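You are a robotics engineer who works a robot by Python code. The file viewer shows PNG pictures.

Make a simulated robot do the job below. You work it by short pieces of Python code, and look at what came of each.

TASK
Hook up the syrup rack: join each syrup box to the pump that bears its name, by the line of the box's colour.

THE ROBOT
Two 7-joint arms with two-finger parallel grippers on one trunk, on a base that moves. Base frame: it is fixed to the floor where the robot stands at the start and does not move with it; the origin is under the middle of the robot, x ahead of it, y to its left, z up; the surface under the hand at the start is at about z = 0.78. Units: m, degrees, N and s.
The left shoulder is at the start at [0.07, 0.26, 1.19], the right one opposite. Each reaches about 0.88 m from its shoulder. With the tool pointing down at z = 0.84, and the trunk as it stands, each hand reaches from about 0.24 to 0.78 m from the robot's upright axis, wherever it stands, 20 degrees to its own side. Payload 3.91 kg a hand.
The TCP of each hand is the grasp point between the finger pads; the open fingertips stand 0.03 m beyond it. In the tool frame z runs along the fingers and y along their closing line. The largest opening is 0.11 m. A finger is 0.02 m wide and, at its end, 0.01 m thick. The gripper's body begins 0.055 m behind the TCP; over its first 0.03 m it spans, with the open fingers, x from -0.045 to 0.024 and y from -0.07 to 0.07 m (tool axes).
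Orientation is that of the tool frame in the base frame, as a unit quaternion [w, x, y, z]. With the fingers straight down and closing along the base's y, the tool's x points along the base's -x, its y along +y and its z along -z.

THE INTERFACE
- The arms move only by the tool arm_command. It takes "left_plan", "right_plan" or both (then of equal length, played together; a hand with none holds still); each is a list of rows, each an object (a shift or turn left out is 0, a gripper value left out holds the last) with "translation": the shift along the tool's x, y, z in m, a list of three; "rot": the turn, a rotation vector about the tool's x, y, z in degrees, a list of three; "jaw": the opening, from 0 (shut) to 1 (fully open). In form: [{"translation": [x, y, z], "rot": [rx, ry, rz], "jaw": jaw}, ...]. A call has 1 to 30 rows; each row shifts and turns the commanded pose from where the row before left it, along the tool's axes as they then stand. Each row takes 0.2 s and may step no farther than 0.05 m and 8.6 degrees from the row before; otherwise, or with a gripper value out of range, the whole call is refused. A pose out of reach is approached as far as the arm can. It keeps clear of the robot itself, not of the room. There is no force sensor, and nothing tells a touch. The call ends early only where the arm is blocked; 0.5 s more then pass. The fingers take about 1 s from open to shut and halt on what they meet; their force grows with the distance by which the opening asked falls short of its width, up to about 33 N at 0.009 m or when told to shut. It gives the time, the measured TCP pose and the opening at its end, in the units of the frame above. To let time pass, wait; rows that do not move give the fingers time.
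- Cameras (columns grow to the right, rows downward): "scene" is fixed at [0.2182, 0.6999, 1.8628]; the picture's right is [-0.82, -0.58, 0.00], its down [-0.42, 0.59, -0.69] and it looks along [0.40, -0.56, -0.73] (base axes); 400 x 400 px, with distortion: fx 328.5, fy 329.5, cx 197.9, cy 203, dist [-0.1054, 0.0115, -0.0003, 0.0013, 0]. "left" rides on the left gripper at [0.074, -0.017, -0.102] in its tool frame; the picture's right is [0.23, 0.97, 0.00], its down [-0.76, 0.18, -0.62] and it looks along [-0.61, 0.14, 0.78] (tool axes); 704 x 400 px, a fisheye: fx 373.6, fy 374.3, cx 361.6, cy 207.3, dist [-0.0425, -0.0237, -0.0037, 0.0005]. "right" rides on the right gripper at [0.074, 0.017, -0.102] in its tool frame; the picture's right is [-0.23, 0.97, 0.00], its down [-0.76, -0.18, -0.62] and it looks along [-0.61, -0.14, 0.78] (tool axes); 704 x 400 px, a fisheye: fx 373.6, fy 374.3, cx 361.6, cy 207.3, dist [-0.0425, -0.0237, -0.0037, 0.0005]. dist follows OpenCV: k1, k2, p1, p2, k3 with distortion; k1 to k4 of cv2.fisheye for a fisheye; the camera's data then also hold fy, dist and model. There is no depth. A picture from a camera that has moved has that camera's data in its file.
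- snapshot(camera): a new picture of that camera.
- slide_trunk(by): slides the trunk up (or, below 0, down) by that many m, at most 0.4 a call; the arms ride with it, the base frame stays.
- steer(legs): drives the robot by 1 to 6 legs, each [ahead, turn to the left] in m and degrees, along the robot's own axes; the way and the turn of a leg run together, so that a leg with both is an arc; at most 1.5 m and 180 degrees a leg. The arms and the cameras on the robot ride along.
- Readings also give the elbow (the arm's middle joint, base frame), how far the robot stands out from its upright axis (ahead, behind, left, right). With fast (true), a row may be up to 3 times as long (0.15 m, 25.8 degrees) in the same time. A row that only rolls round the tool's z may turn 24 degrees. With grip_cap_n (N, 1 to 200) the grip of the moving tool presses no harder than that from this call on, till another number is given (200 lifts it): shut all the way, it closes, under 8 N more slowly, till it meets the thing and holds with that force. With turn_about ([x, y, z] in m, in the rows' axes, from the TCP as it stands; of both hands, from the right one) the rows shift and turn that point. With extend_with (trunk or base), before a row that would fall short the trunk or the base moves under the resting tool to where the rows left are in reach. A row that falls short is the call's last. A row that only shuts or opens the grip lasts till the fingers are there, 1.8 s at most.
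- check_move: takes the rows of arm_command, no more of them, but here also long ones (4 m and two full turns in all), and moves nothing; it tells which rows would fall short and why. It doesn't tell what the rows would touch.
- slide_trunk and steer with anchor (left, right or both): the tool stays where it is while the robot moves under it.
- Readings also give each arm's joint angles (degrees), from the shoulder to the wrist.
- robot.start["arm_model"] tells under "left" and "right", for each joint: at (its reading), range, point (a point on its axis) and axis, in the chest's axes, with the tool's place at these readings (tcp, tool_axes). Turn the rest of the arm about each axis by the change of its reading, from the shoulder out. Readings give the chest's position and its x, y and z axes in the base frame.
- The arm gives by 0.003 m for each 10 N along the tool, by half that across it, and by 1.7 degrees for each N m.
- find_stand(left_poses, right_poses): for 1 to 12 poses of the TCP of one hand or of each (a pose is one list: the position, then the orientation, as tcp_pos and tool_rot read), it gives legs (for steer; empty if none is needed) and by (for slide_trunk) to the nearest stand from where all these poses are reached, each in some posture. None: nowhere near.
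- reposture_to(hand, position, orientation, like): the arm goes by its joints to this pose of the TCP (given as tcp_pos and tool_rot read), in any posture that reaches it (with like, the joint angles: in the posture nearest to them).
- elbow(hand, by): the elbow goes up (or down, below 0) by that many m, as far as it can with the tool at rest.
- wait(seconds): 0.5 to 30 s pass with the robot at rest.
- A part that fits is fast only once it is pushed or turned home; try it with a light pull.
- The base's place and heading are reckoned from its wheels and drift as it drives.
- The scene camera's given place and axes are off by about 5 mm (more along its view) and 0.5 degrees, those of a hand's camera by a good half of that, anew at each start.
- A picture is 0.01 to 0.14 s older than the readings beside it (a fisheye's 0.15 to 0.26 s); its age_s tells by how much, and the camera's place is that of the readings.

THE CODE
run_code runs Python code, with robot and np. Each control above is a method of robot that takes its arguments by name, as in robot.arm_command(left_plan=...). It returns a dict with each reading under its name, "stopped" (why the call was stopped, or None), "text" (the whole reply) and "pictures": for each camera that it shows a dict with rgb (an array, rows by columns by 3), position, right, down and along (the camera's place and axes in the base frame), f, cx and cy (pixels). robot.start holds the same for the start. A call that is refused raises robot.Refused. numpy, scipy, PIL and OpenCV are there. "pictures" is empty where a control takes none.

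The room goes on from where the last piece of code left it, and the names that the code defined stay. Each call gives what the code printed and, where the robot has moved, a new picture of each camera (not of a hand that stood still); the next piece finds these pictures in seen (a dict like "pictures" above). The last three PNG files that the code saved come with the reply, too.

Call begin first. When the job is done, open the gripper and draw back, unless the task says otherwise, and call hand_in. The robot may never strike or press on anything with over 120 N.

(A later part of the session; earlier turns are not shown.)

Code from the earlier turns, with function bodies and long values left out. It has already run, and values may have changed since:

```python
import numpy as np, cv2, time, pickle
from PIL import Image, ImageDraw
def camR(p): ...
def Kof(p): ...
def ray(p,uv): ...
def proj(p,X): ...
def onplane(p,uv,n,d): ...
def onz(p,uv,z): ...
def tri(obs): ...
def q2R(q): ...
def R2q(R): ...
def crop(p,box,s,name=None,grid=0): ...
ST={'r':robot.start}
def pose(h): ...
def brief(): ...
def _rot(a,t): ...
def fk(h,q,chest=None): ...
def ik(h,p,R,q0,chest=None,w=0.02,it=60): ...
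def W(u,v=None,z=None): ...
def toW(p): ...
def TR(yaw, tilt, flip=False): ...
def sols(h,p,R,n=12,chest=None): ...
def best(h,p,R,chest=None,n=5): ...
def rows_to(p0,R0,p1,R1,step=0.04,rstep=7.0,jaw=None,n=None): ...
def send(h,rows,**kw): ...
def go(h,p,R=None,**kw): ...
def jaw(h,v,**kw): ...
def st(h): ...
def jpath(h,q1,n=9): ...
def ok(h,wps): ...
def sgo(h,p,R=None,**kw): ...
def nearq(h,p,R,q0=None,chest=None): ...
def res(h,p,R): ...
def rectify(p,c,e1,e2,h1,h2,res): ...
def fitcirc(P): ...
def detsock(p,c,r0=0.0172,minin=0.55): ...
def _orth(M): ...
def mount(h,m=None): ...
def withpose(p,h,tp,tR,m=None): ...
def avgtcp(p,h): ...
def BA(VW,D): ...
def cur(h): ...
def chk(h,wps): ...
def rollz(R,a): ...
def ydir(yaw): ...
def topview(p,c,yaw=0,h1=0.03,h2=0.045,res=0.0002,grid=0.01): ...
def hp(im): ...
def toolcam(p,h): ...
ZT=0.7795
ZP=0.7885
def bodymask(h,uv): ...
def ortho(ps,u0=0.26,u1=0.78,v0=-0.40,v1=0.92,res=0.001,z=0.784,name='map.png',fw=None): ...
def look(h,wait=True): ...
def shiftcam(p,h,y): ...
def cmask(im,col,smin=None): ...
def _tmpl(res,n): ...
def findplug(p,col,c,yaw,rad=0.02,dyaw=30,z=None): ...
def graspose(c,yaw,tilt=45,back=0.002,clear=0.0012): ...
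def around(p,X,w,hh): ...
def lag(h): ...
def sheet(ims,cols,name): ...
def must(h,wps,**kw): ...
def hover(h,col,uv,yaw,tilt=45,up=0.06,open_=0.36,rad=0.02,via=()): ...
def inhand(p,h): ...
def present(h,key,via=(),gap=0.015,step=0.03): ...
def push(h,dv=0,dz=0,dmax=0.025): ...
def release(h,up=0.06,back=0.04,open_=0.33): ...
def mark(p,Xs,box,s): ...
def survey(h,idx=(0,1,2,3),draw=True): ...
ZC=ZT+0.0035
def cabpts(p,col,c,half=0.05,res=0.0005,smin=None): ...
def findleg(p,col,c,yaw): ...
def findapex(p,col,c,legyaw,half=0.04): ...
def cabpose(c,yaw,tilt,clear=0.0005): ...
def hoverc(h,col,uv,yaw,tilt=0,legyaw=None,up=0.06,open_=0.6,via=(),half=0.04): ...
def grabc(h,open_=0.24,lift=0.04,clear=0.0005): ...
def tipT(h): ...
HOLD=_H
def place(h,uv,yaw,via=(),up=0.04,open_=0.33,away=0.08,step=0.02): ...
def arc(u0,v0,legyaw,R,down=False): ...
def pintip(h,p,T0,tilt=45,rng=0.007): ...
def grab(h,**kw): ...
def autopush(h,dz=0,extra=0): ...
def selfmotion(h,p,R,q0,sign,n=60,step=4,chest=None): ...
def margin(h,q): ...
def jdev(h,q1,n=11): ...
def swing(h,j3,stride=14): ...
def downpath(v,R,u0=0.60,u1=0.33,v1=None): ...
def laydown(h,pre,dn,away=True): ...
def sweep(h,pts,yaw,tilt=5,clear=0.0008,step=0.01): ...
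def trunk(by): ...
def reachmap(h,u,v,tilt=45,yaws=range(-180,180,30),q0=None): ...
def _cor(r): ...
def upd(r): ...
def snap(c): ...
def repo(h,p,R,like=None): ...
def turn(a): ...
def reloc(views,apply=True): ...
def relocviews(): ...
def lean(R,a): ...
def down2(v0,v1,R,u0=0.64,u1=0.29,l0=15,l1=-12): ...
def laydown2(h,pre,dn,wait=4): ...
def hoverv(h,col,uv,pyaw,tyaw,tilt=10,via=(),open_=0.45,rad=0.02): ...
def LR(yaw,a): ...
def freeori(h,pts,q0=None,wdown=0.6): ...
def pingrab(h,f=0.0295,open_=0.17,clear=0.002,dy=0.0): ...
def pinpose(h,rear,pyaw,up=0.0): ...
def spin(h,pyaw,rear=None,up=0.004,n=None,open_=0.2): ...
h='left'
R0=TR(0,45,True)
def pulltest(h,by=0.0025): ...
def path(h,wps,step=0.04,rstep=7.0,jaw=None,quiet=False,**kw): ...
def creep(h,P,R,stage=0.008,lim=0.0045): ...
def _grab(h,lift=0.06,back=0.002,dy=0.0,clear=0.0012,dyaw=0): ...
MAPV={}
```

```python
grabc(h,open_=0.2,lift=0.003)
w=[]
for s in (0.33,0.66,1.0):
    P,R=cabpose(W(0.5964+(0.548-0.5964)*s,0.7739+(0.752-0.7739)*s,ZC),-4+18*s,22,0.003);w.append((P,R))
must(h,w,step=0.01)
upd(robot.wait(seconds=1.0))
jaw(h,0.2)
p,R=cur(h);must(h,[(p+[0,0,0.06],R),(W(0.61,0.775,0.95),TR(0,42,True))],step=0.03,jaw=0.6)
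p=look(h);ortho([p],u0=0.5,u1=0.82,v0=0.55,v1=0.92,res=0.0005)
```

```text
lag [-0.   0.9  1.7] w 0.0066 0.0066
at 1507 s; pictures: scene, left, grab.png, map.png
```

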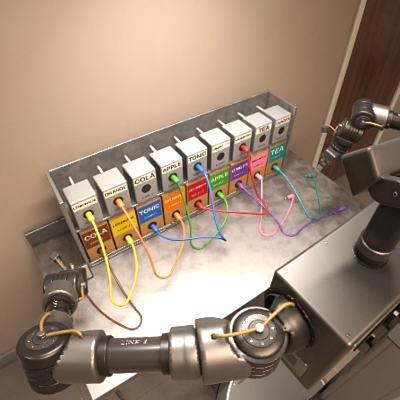

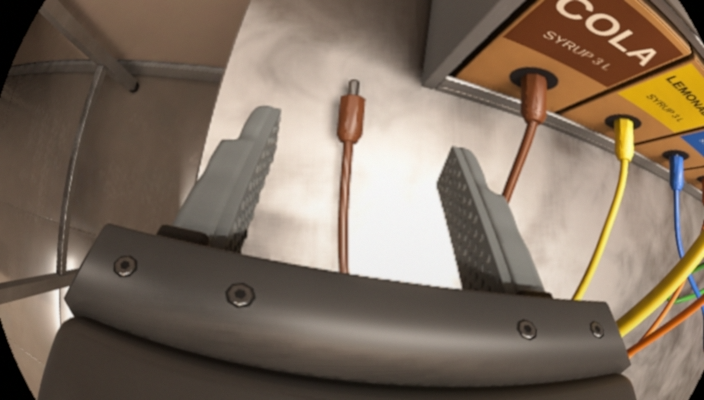

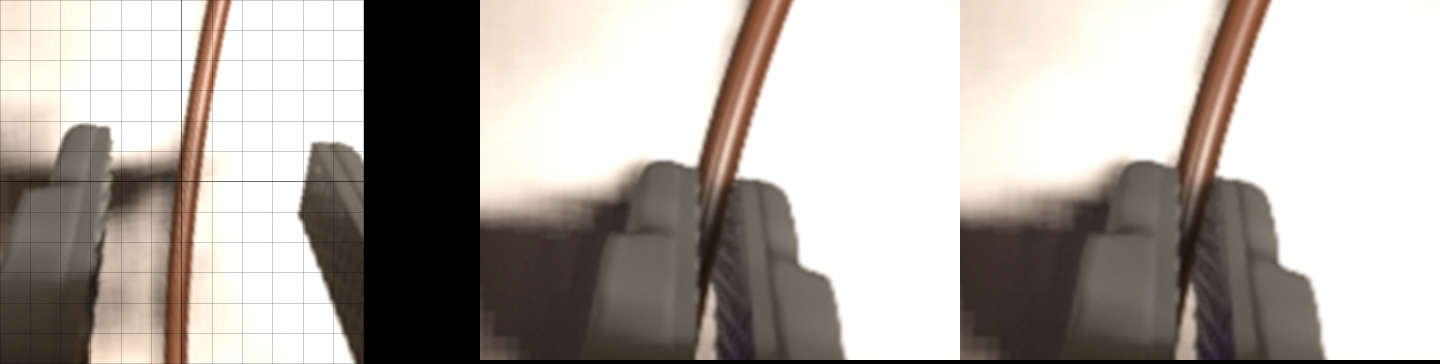

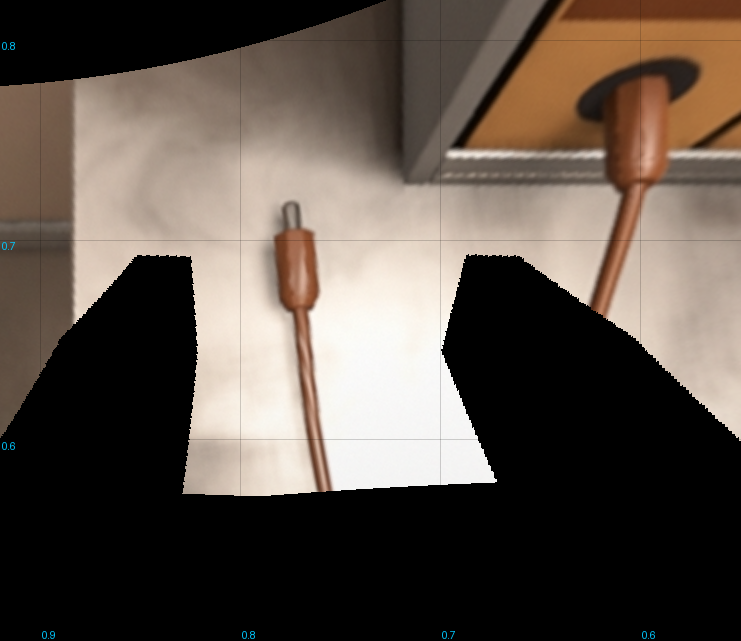

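```python
p=hover(h,'brown',(0.684,0.772),4,open_=0.33,up=0.05)
if HOLD[h]['score']>0.55 and abs(HOLD[h]['yaw']-5)<10:
    grab(h,lift=0.05)
else: HOLD[h]['im'][0].save('hov.png')
```

```text
plug [0.684  0.772  0.7885] 5.0 0.84
grip w 0.0182 lag [-1.1  0.9  0.4] centre in tool [-0.0003  0.001   0.0277] dyaw 1.1 score 0.73
lifted w 0.0182
tip [0.0222 0.0001 0.0502] shift [-0.2  0.3 -0.2]
at 1516 s; pictures: scene, left, grab.png
```

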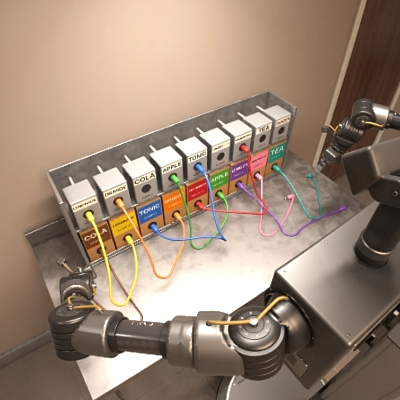

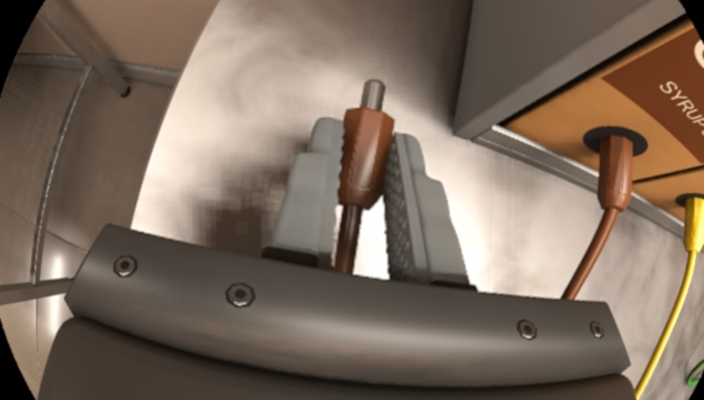

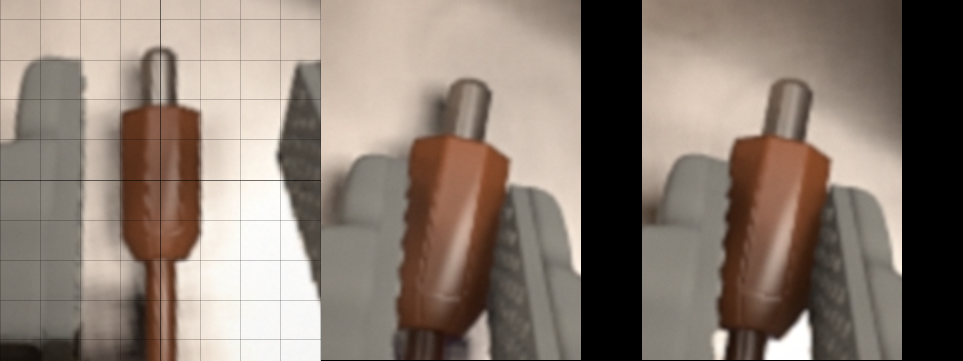

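```python
must(h,[(W(0.62,0.78,0.96),R0),(W(0.56,0.72,1.07),R0),(W(0.56,0.55,1.08),R0)],step=0.02)
print(lag(h));crop(look('scene'),(60,170,260,370),4,'a.png')
```

```text
[ 0.7 -1.3 -0.1]
at 1523 s; pictures: scene, left, a.png
```

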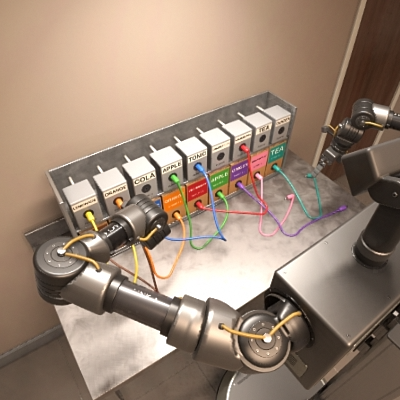

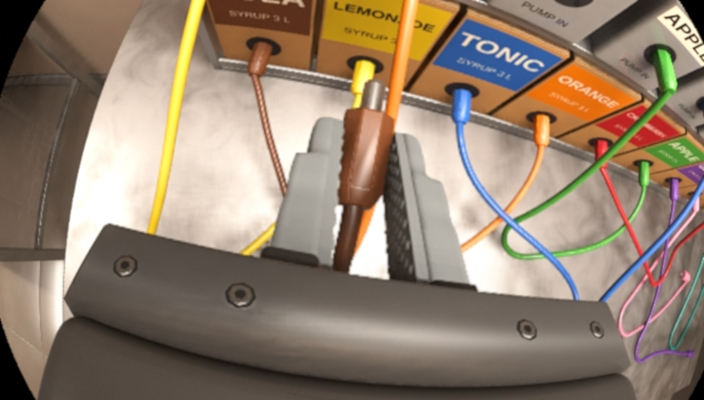

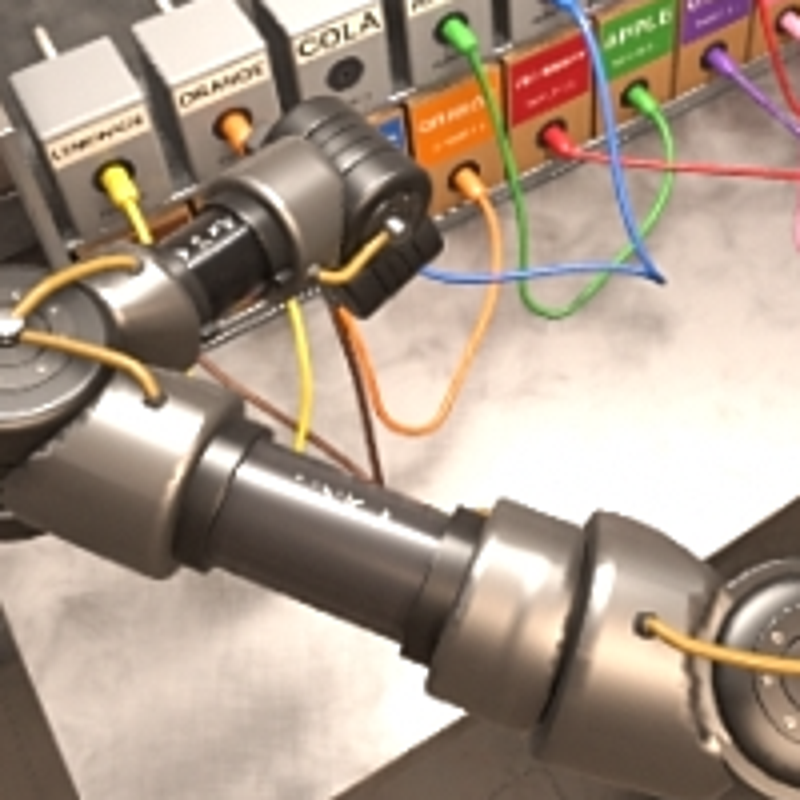

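```python
present(h,('p',2),via=[(W(0.575,0.435,1.08),R0)],step=0.02)
print(ok(h,[(HOLD[h]['Pin']+W(0.027,0,0),R0)]));st(h)
```

```text
w 0.0182 lag [ 0.  -0.3 -0.2] socket seen [0.  1.9 0.6] tip-socket [-15.6  -0.8  -0.3]
True
left W [0.6662 0.4258 1.0746] zdir [ 0.7094 -0.0029 -0.7048] w 0.0182 q [103.0, 19.7, -110.8, 94.9, -58.6, -32.5, -19.5] elb [0.41 0.64 1.34] chest 1.2728
at 1526 s; pictures: scene, left, pre.png
```

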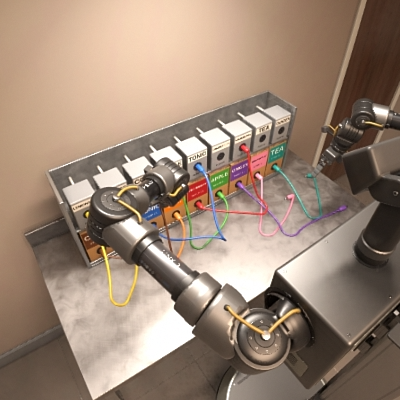

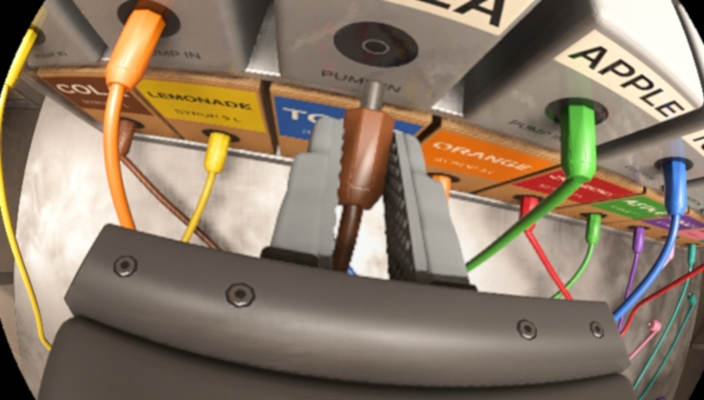

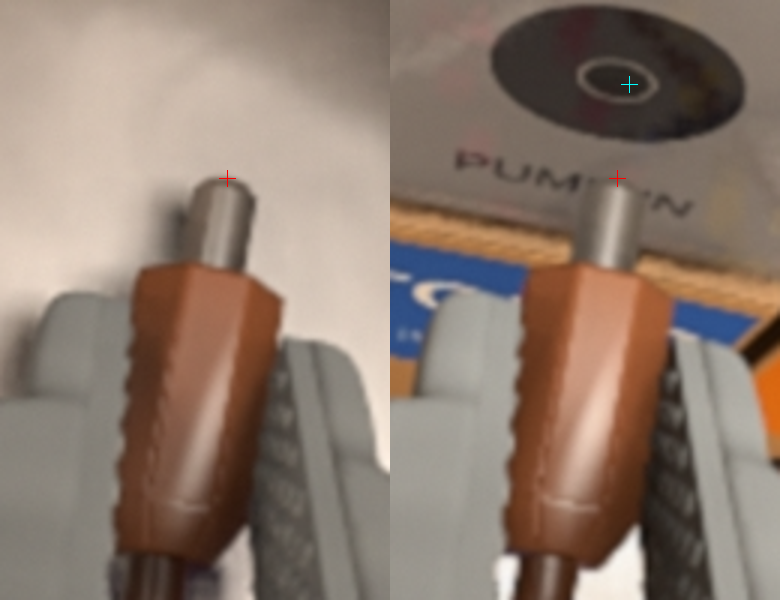

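```python
print(autopush(h,dz=-0.0003,extra=-0.0005))
```

```text
dv 1.8
at 10 mm lag [-3.5 -0.  -0. ]
pushed lag [-7.4 -1.5 -0.1] depth 17.6 | pulled lag [ 0.5 -1.4 -0.6] depth 17.3 w 0.0182
True
at 1533 s; pictures: scene, left, push.png
```

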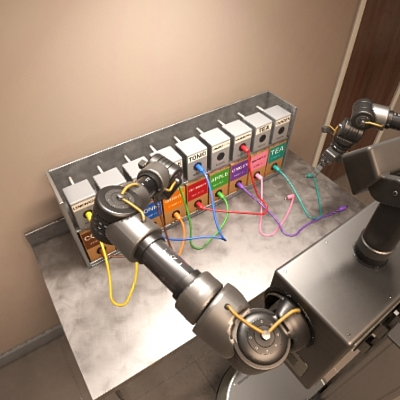

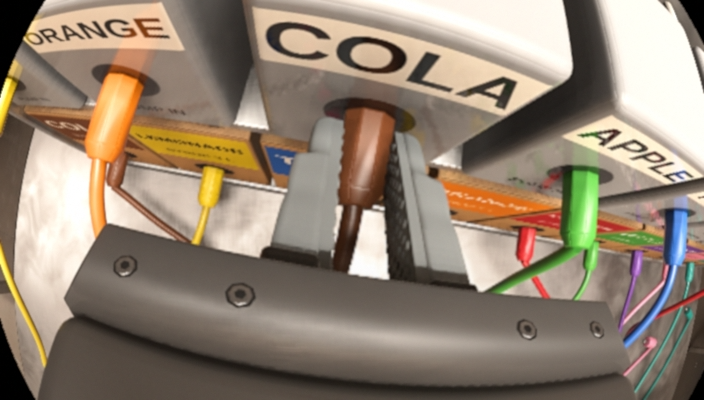

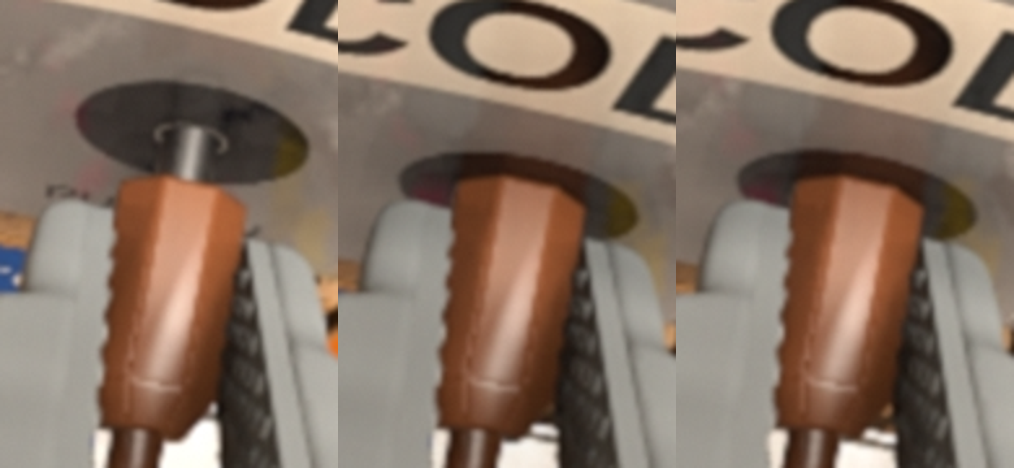

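```python
if pulltest(h,0.002):
    release(h)
    must(h,[(W(0.55,0.48,1.13),TR(0,38,True)),(W(0.45,0.60,1.10),TR(0,25,True))],jaw=1.0)
    h='right';MAPV={}
    MAPV[0]=look(h)
    must(h,[(W(0.56,-0.26,1.04),TR(0,35,True))]);MAPV[1]=look(h)
    must(h,[(W(0.44,-0.10,1.05),TR(0,18,True))]);MAPV[2]=look(h)
    ortho(list(MAPV.values()),v0=-0.48,v1=0.2,res=0.0007)
    Image.fromarray(MAPV[1]['rgb']).save('a.png')
```

```text
before 17.3 pulled lag [ 2.1  0.2 -1.3] depth 15.8
at 1545 s; pictures: scene, right, left, pull.png, map.png, a.png
```

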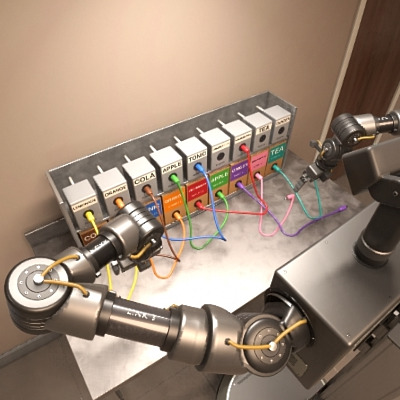

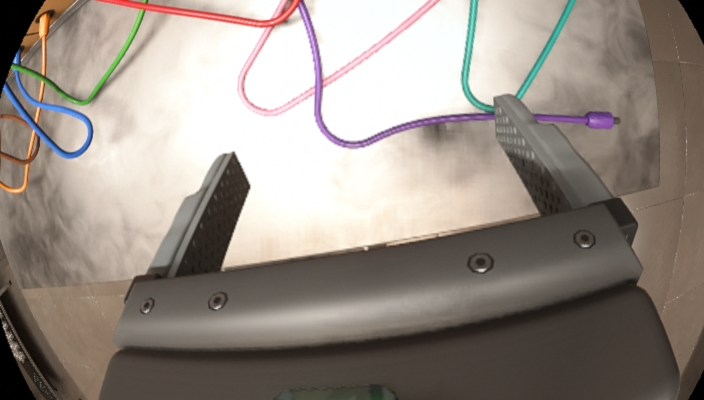

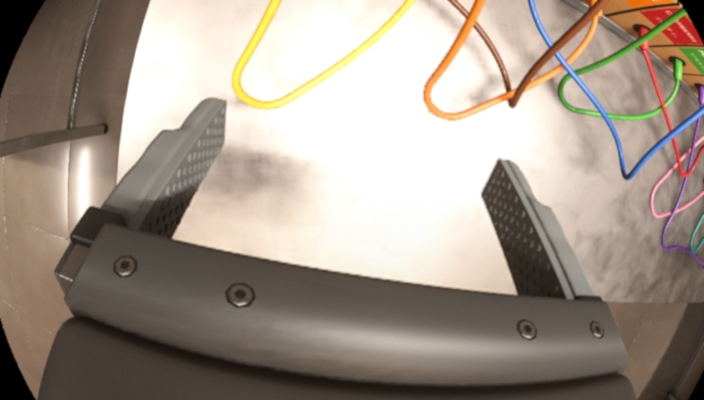

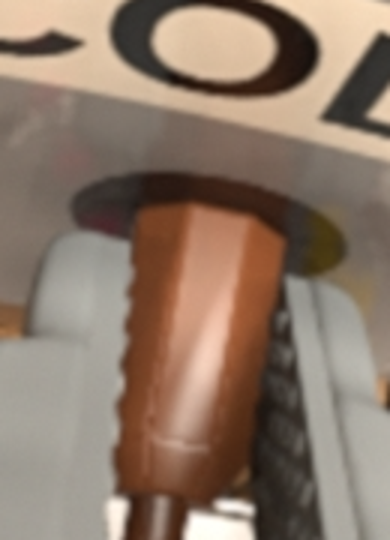

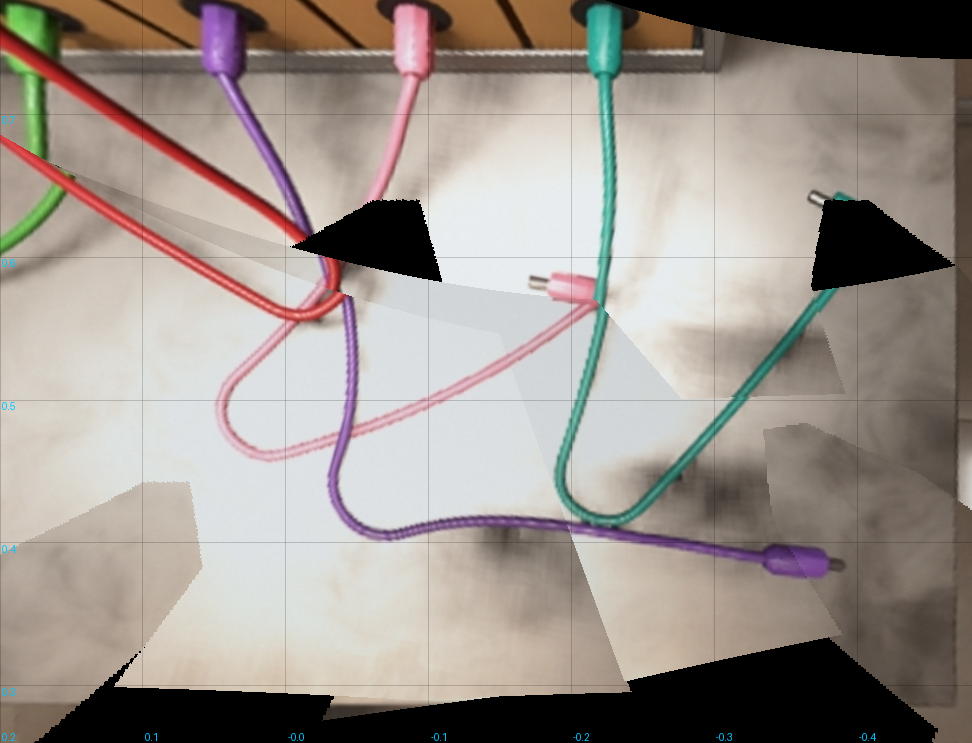

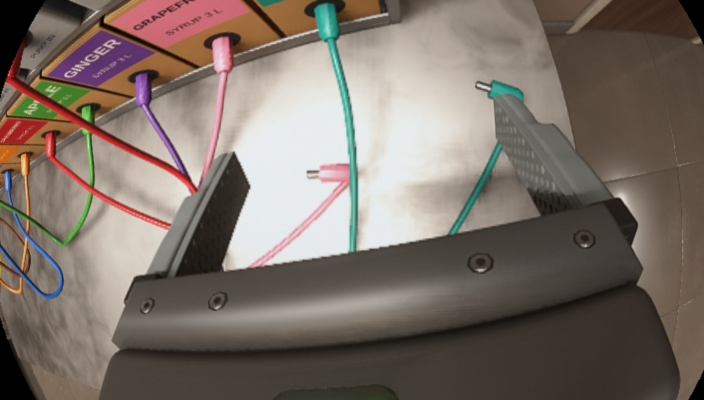

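```python
code='''
def pingrab(h,f=0.0295,open_=0.17,clear=0.002,dy=0.0):
    H=HOLD[h];c=H['c']+f*ydir(H['pyaw'])+dy*ydir(H['pyaw']+90);P,R=cabpose(c,H['yaw'],H['tilt'],clear)
    must(h,[(P+[0,0,0.05],R)],jaw=open_,step=0.02);upd(robot.wait(seconds=0.5));creep(h,P,R);l=lag(h);jaw(h,0);print('lag',l,'w',ST['r'][h+'_gripper_width'])
    H['f']=f;H['clear']=clear;H['rear']=H['c']-0.019*ydir(H['pyaw']);H['P']=P
'''
open('lib30.py','w').write(code);exec(code)
p=hoverv(h,'pink',(0.577,-0.203),85,85,tilt=22,via=[(W(0.52,-0.19,0.98),TR(45,20,True))]);st(h)
```

```text
plug [ 0.5771 -0.2051  0.7885] 80.4 0.8
right W [ 0.5769 -0.1868  0.8809] zdir [ 0.0294  0.3712 -0.9281] w 0.0499 q [89.3, 45.7, -129.8, 58.5, -42.3, 38.8, -148.7] elb [ 0.35 -0.23  1.25] chest 1.2707
at 1549 s; pictures: scene, right, hov.png
```

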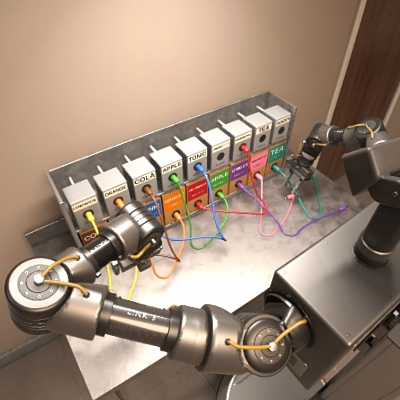

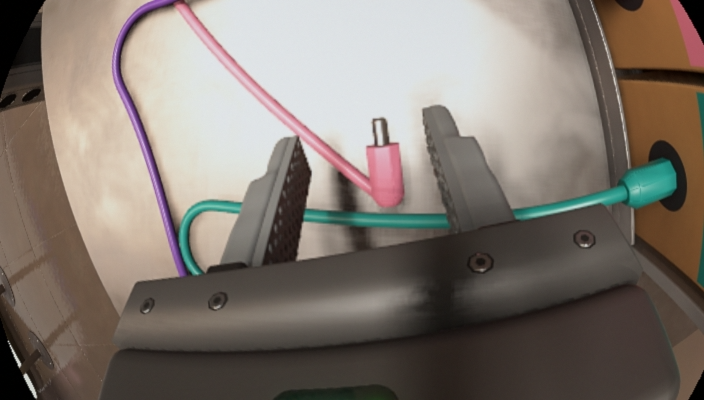

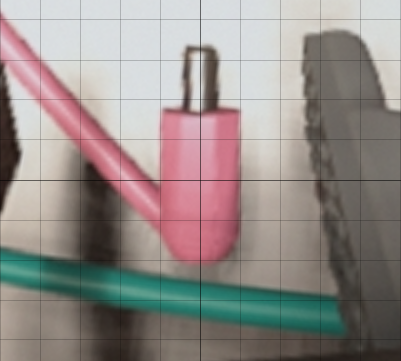

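```python
pingrab(h)
if ST['r']['right_gripper_width']>0.005 and ST['r']['right_gripper_width']<0.011:
    spin(h,-8,rear=(0.603,-0.183))
    must(h,[(W(0.59,-0.19,0.93),TR(5,40,True))],jaw=0.6,step=0.03)
    p=look(h);ortho([p],u0=0.5,v0=-0.35,v1=0.0,res=0.0005)
```

```text
lag [ 0.7 -0.7 -0.4] w 0.0076
at 1563 s; pictures: scene, right, map.png
```

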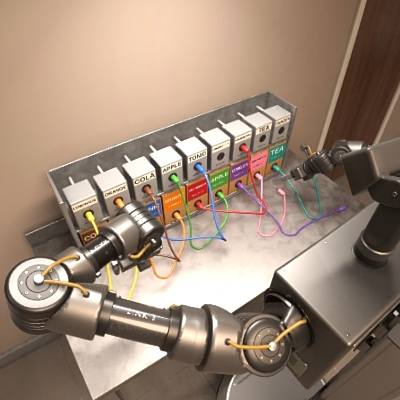

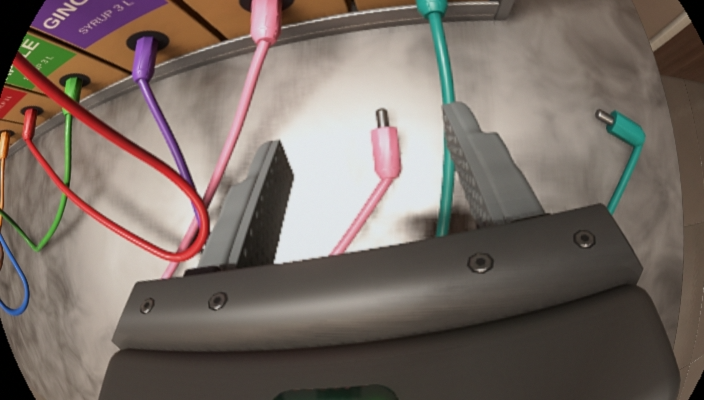

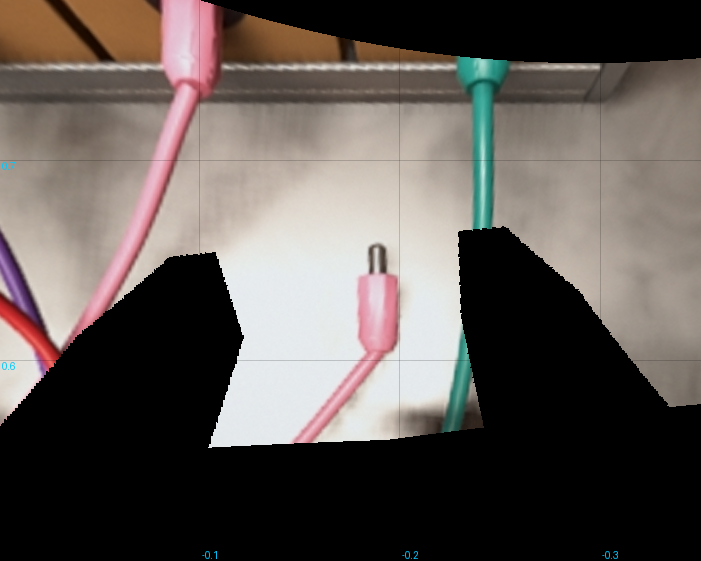

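```python
p=hover(h,'pink',(0.623,-0.189),0,open_=0.30,up=0.055)
if HOLD[h]['score']>0.55 and abs(HOLD[h]['yaw'])<10:
    grab(h,lift=0.05)
else: HOLD[h]['im'][0].save('hov.png')
print(ok(h,[(W(0.58,-0.28,0.87),R0),(W(0.53,-0.38,0.87),R0),(W(0.53,-0.33,1.0),R0),(W(0.54,-0.15,1.08),R0),(W(0.56,0.09,1.09),R0)]))
```

```text
plug [ 0.624  -0.189   0.7885] -1.1 0.88
grip w 0.018 lag [-1.4 -0.6  0.2] centre in tool [-0.0022 -0.0012  0.0262] dyaw -2.1 score 0.84
lifted w 0.018
tip [ 0.0202 -0.0002  0.0486] shift [-0.3 -0.9 -0.3]
True
at 1573 s; pictures: scene, right, grab.png
```

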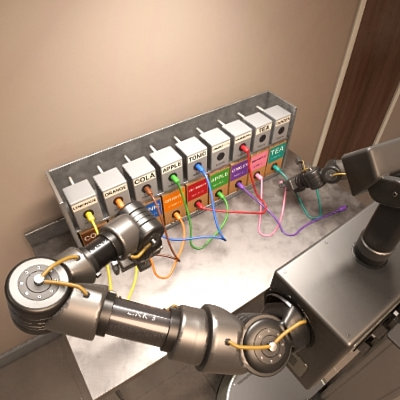

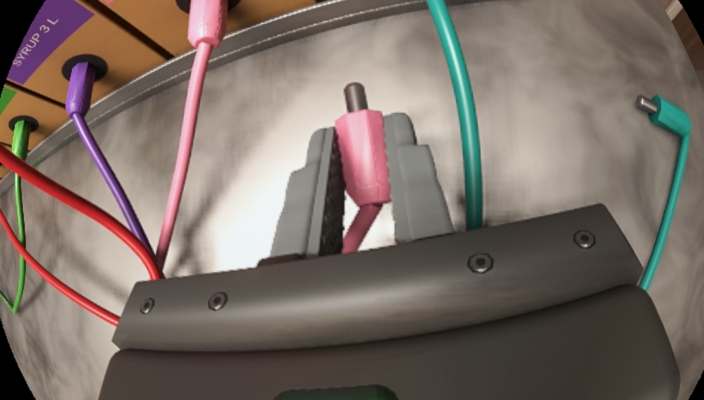

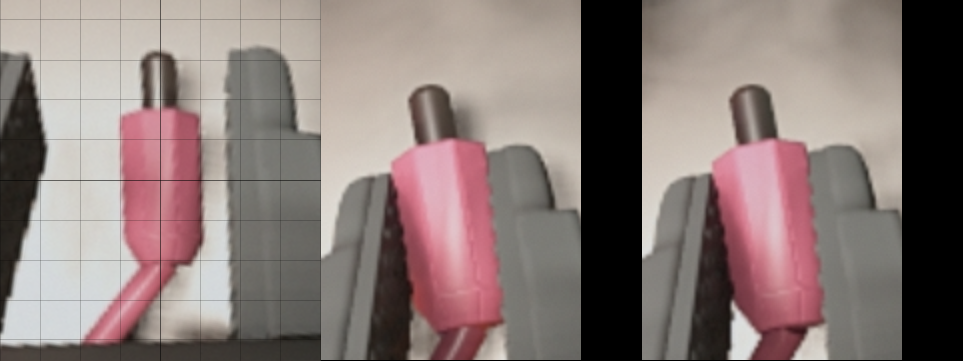

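```python
must(h,[(W(0.565,-0.195,0.872),R0),(W(0.56,-0.28,0.872),R0),(W(0.54,-0.38,0.872),R0)],step=0.012)
print(lag(h));crop(look('scene'),(200,130,380,290),5,'a.png')
```

```text
[-0.4  0.5  0.4]
at 1578 s; pictures: scene, right, a.png
```

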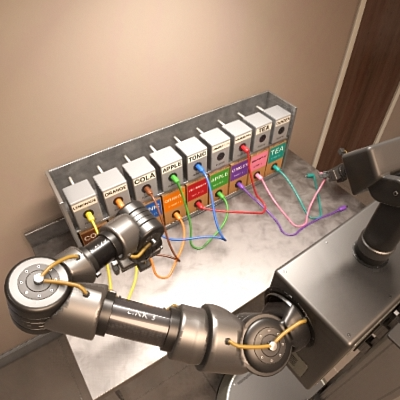

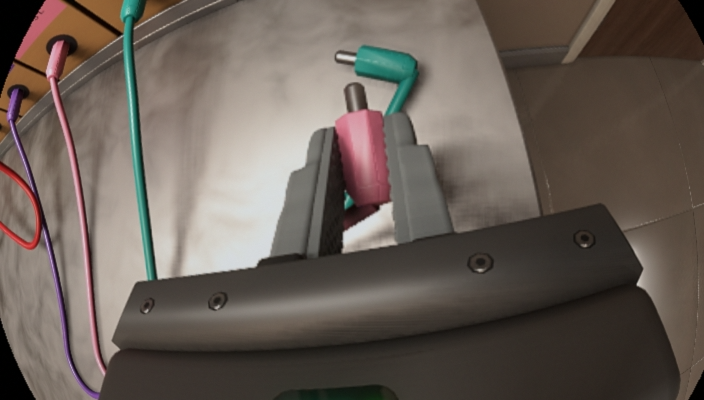

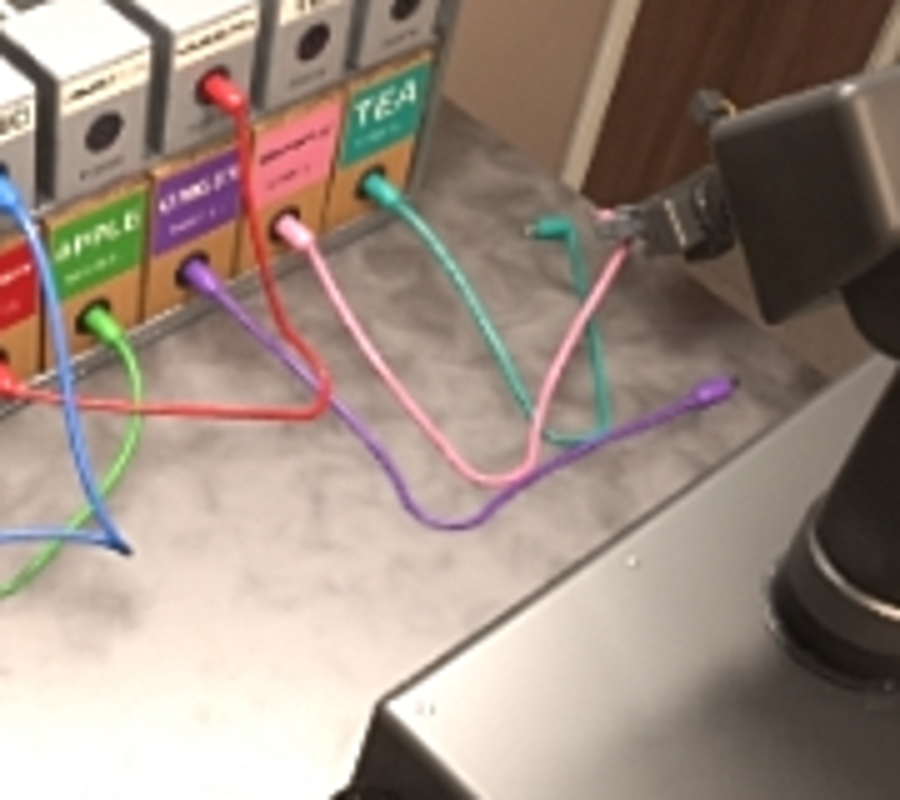

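```python
present(h,('p',5),via=[(W(0.55,-0.28,1.02),R0),(W(0.56,-0.17,1.15),R0),(W(0.57,0.0,1.15),R0),(W(0.58,0.095,1.11),R0)],step=0.02)
print(ok(h,[(HOLD[h]['Pin']+W(0.027,0,0),R0)]));st(h)
```

```text
w 0.018 lag [ 0.7 -0.5 -0. ] socket seen [-0.   0.7 -1.8] tip-socket [-14.7  -0.3   0.1]
True
right W [0.6704 0.0956 1.075 ] zdir [ 0.7077  0.0012 -0.7065] w 0.018 q [105.0, 25.1, -113.6, 97.8, -57.0, -31.9, -19.8] elb [ 0.41 -0.11  1.35] chest 1.2712
at 1588 s; pictures: scene, right, pre.png
```

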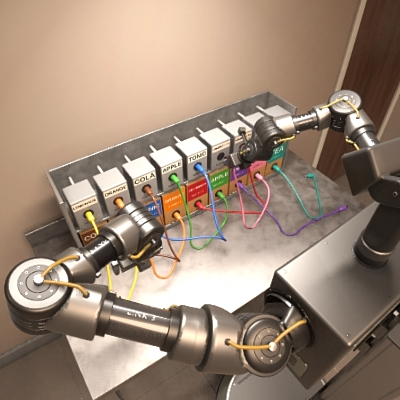

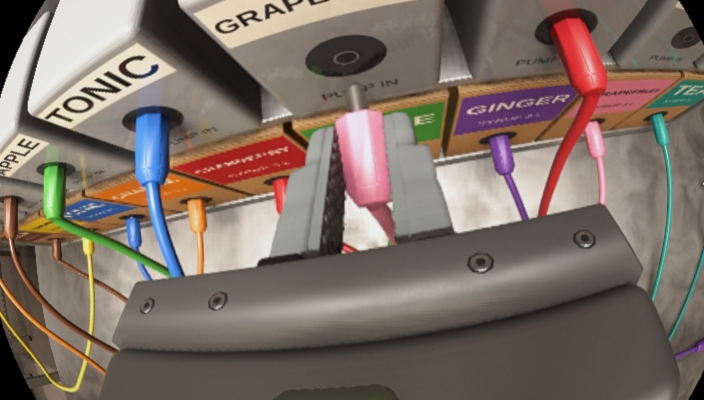

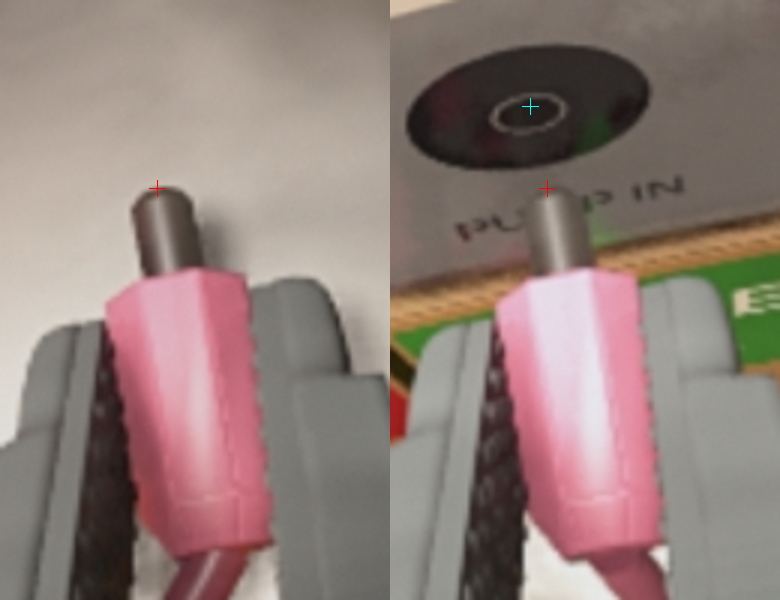

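```python
print(autopush(h,dz=-0.0008))
```

```text
dv 0.9
at 10 mm lag [-2.  -0.3 -1. ]
pushed lag [-6.1  0.1 -0.5] depth 18.9 | pulled lag [ 2.1  0.4 -1.1] depth 18.9 w 0.018
True
at 1594 s; pictures: scene, right, push.png
```

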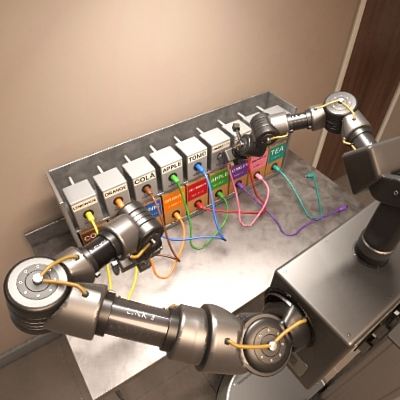

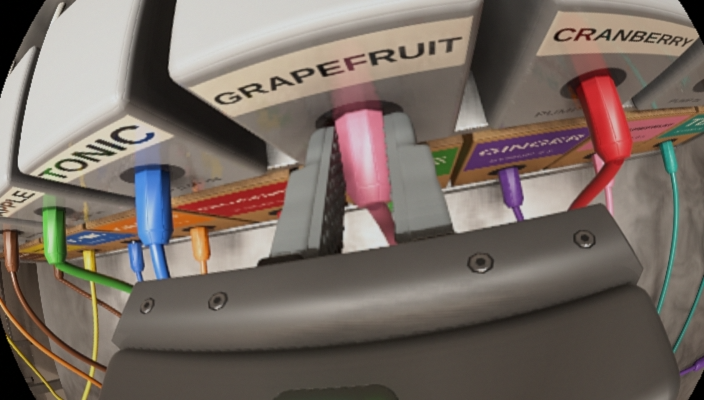

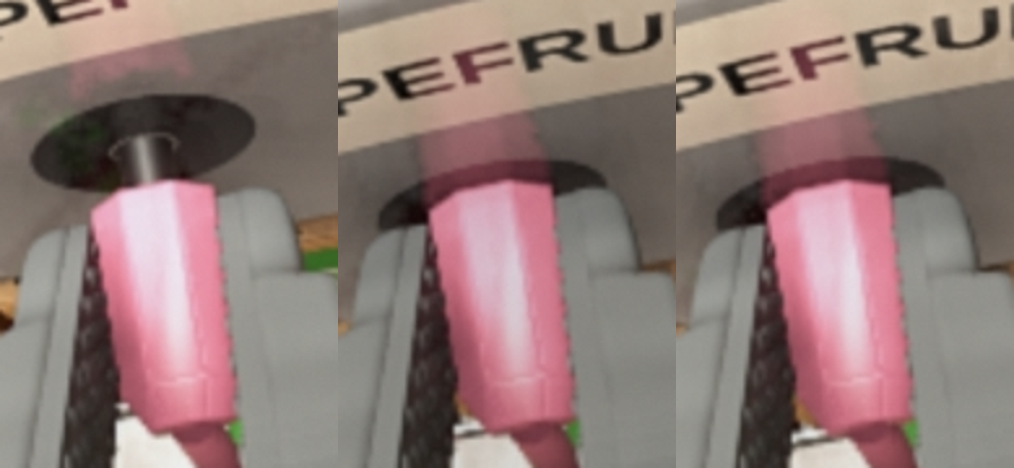

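```python
release(h)
MAPV={}
must(h,[(W(0.55,0.0,1.14),TR(0,38,True)),(W(0.46,-0.15,1.08),TR(0,22,True))],jaw=1.0);MAPV[0]=look(h)
must(h,[(W(0.42,-0.32,1.02),TR(0,22,True))]);MAPV[1]=look(h)
must(h,[(W(0.56,-0.37,0.98),TR(0,38,True))]);MAPV[2]=look(h)
ortho(list(MAPV.values()),v0=-0.5,v1=0.15,res=0.0007);st(h)
reachmap('right',0.63,-0.40,45,range(-60,75,15))
reachmap('right',0.388,-0.355,45,range(-135,30,15))
```

```text
right W [ 0.5609 -0.369   0.9788] zdir [ 0.6153 -0.002  -0.7883] w 0.1096 q [96.1, 77.5, -117.8, 80.5, -30.8, 0.8, -83.4] elb [ 0.18 -0.35  1.27] chest 1.2736
right 0.63 -0.4 -60:41(j3 -47) -45:48(j3 -48) -30:49(j3 -92) -15:44(j3 -93) 0:32(j3 -97) 15:- 30:- 45:- 60:-
right 0.388 -0.355 -135:1(j3 -6) -120:5(j3 -6) -105:12(j3 -6) -90:20(j3 -5) -75:32(j3 -8) -60:41(j3 -93) -45:40(j3 -94) -30:42(j3 -94) -15:46(j3 -95) 0:53(j3 -92) 15:55(j3 -48)
at 1605 s; pictures: scene, right, map.png
```

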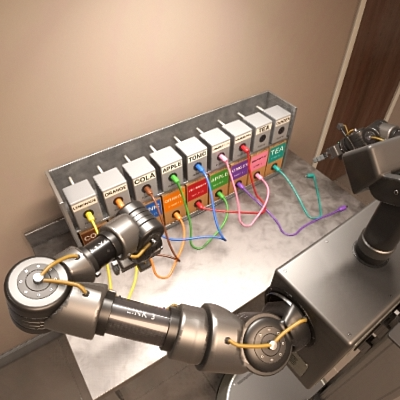

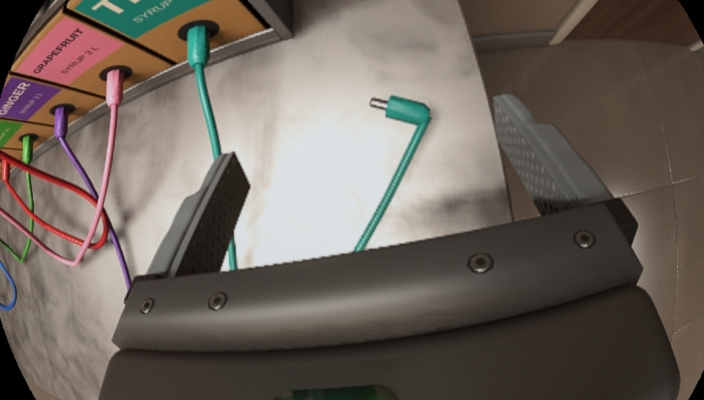

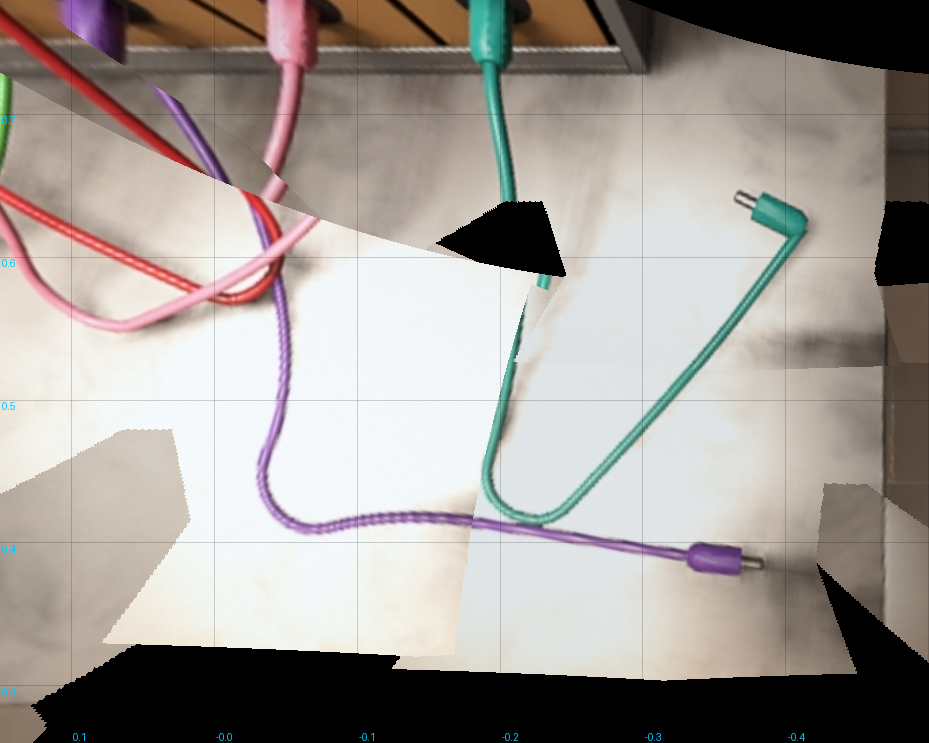

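```python
must(h,[(W(0.45,-0.37,0.95),TR(0,25,True)),(W(0.385,-0.365,0.88),TR(0,15,True))],jaw=0.6)
p=look(h);c,yw,s=findplug(p,'purple',W(0.388,-0.351,ZP),-97);print(toW(c),yw,s)
topview(p,c,0,0.08,0.06,0.00025).save('hov.png');st(h)
```

```text
[ 0.3893 -0.3486  0.7885] -96.62863485439033 0.720390539133835
right W [ 0.3856 -0.3648  0.8813] zdir [ 0.2659  0.0036 -0.964 ] w 0.0657 q [89.0, 87.0, -119.9, 92.3, -43.8, -2.7, -84.3] elb [ 0.11 -0.36  1.26] chest 1.2736
at 1608 s; pictures: scene, right, hov.png
```

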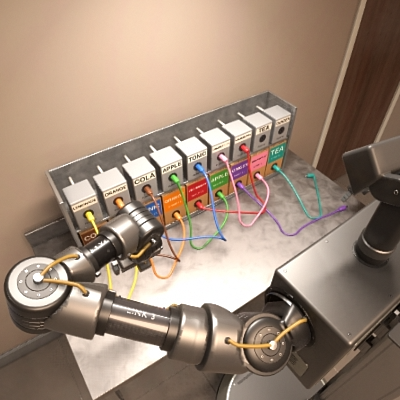

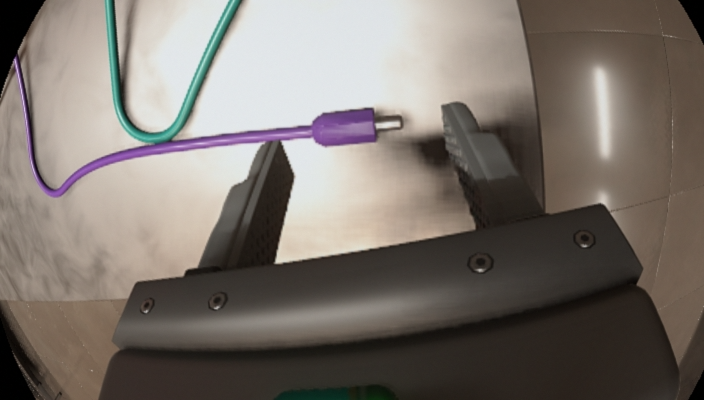

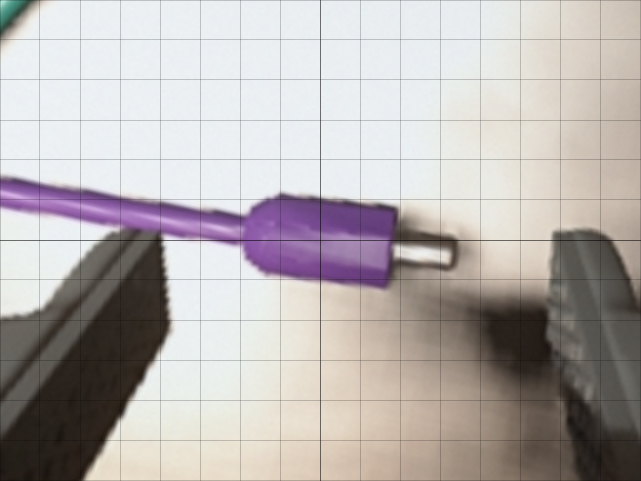

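```python
pts=[(0.36,-0.378),(0.39,-0.378),(0.413,-0.372)]
sweep(h,[(u-0.0045,v) for u,v in pts],0,tilt=15,step=0.008)
must(h,[(W(0.39,-0.335,0.90),TR(-40,40,True))],jaw=0.6,step=0.03)
p=look(h);ortho([p],u0=0.3,u1=0.55,v0=-0.5,v1=-0.2,res=0.0005);st(h)
```

```text
lag [ 1.3 -0.3 -0.1]
STOPPED: stopped in row 4 (right hand): the arm was blocked; the commanded pose is now the measured one
OFF right [-0.0392 -0.0056  0.0004] 0.2 deg | 
Traceback (most recent call last):
  File "code194", line 2, in <module>
    sweep(h,[(u-0.0045,v) for u,v in pts],0,tilt=15,step=0.008)
    ~~~~~^^^^^^^^^^^^^^^^^^^^^^^^^^^^^^^^^^^^^^^^^^^^^^^^^^^^^^
RuntimeError: stopped/short: stopped in row 4 (right hand): the arm was blocked; the commanded pose is now the measured one
at 1612 s; pictures: scene, right
```

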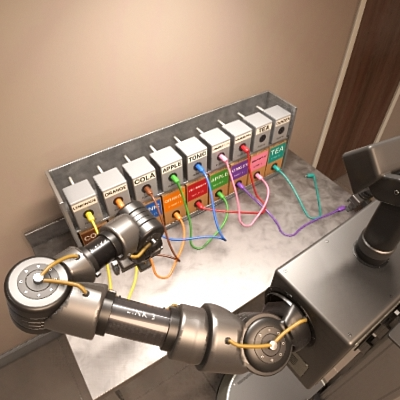

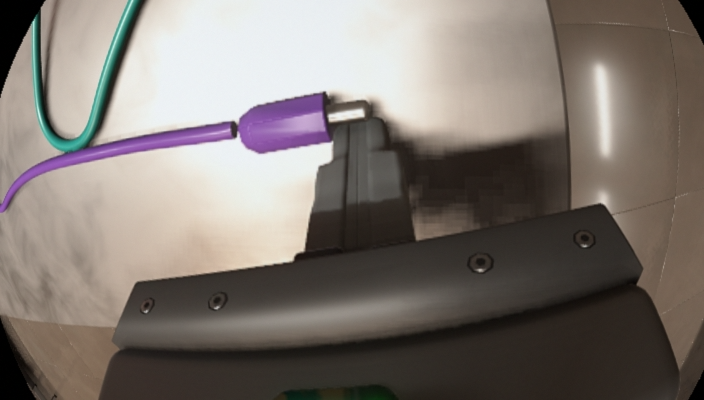

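```python
print(ST['r']['text'][:500]);st(h)
p0,R=pose(h);print('low corner z above table',(p0+R@np.array([-0.0098,0,0.0293]))[2]-ZT)
must(h,[(p0+W(-0.008,0,0.006),R),(p0+W(-0.008,0,0.06),R)],step=0.01);jaw(h,0.5)
p=look(h);c,yw,s=findplug(p,'purple',W(0.388,-0.351,ZP),-92);print(toW(c),yw,s)
topview(p,c,0,0.08,0.06,0.00025).save('hov.png');st(h)
```

```text
clock: 1611.9
left_tcp_pos: [0.6422, 0.3862, 1.0976]
left_tool_rot: [0.042, 0.957, -0.189, 0.215]
left_gripper_width: 0.1099
left_joint angles: [120.6, 51.9, -115.8, 135.9, -71.8, -12.9, -10.0]
left_elbow: [0.5621, 0.6561, 1.3929]
right_tcp_pos: [0.1949, -0.4879, 0.8115]
right_tool_rot: [0.027, 0.973, -0.191, 0.128]
right_gripper_width: 0.0004
right_joint angles: [77.4, 82.2, -125.0, 85.7, -27.6, -0.3, -84.0]
right_elbow: [-0.0083, -0.3841, 1.2423]
right joints allow a turn about the tool's z of
right W [ 0.366  -0.3776  0.8115] zdir [ 0.2593 -0.0034 -0.9658] w 0.0004 q [77.4, 82.2, -125.0, 85.7, -27.6, -0.3, -84.0] elb [ 0.14 -0.36  1.24] chest 1.2736
low corner z above table 0.0011611792391057474
[ 0.3918 -0.3443  0.7885] -97.33154502809103 0.7173525281641021
right W [ 0.3569 -0.3775  0.8715] zdir [ 0.2593 -0.0034 -0.9658] w 0.0555 q [84.6, 90.1, -117.8, 93.0, -41.9, -2.7, -86.9] elb [ 0.09 -0.37  1.25] chest 1.2736
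at 1616 s; pictures: scene, right, hov.png
```

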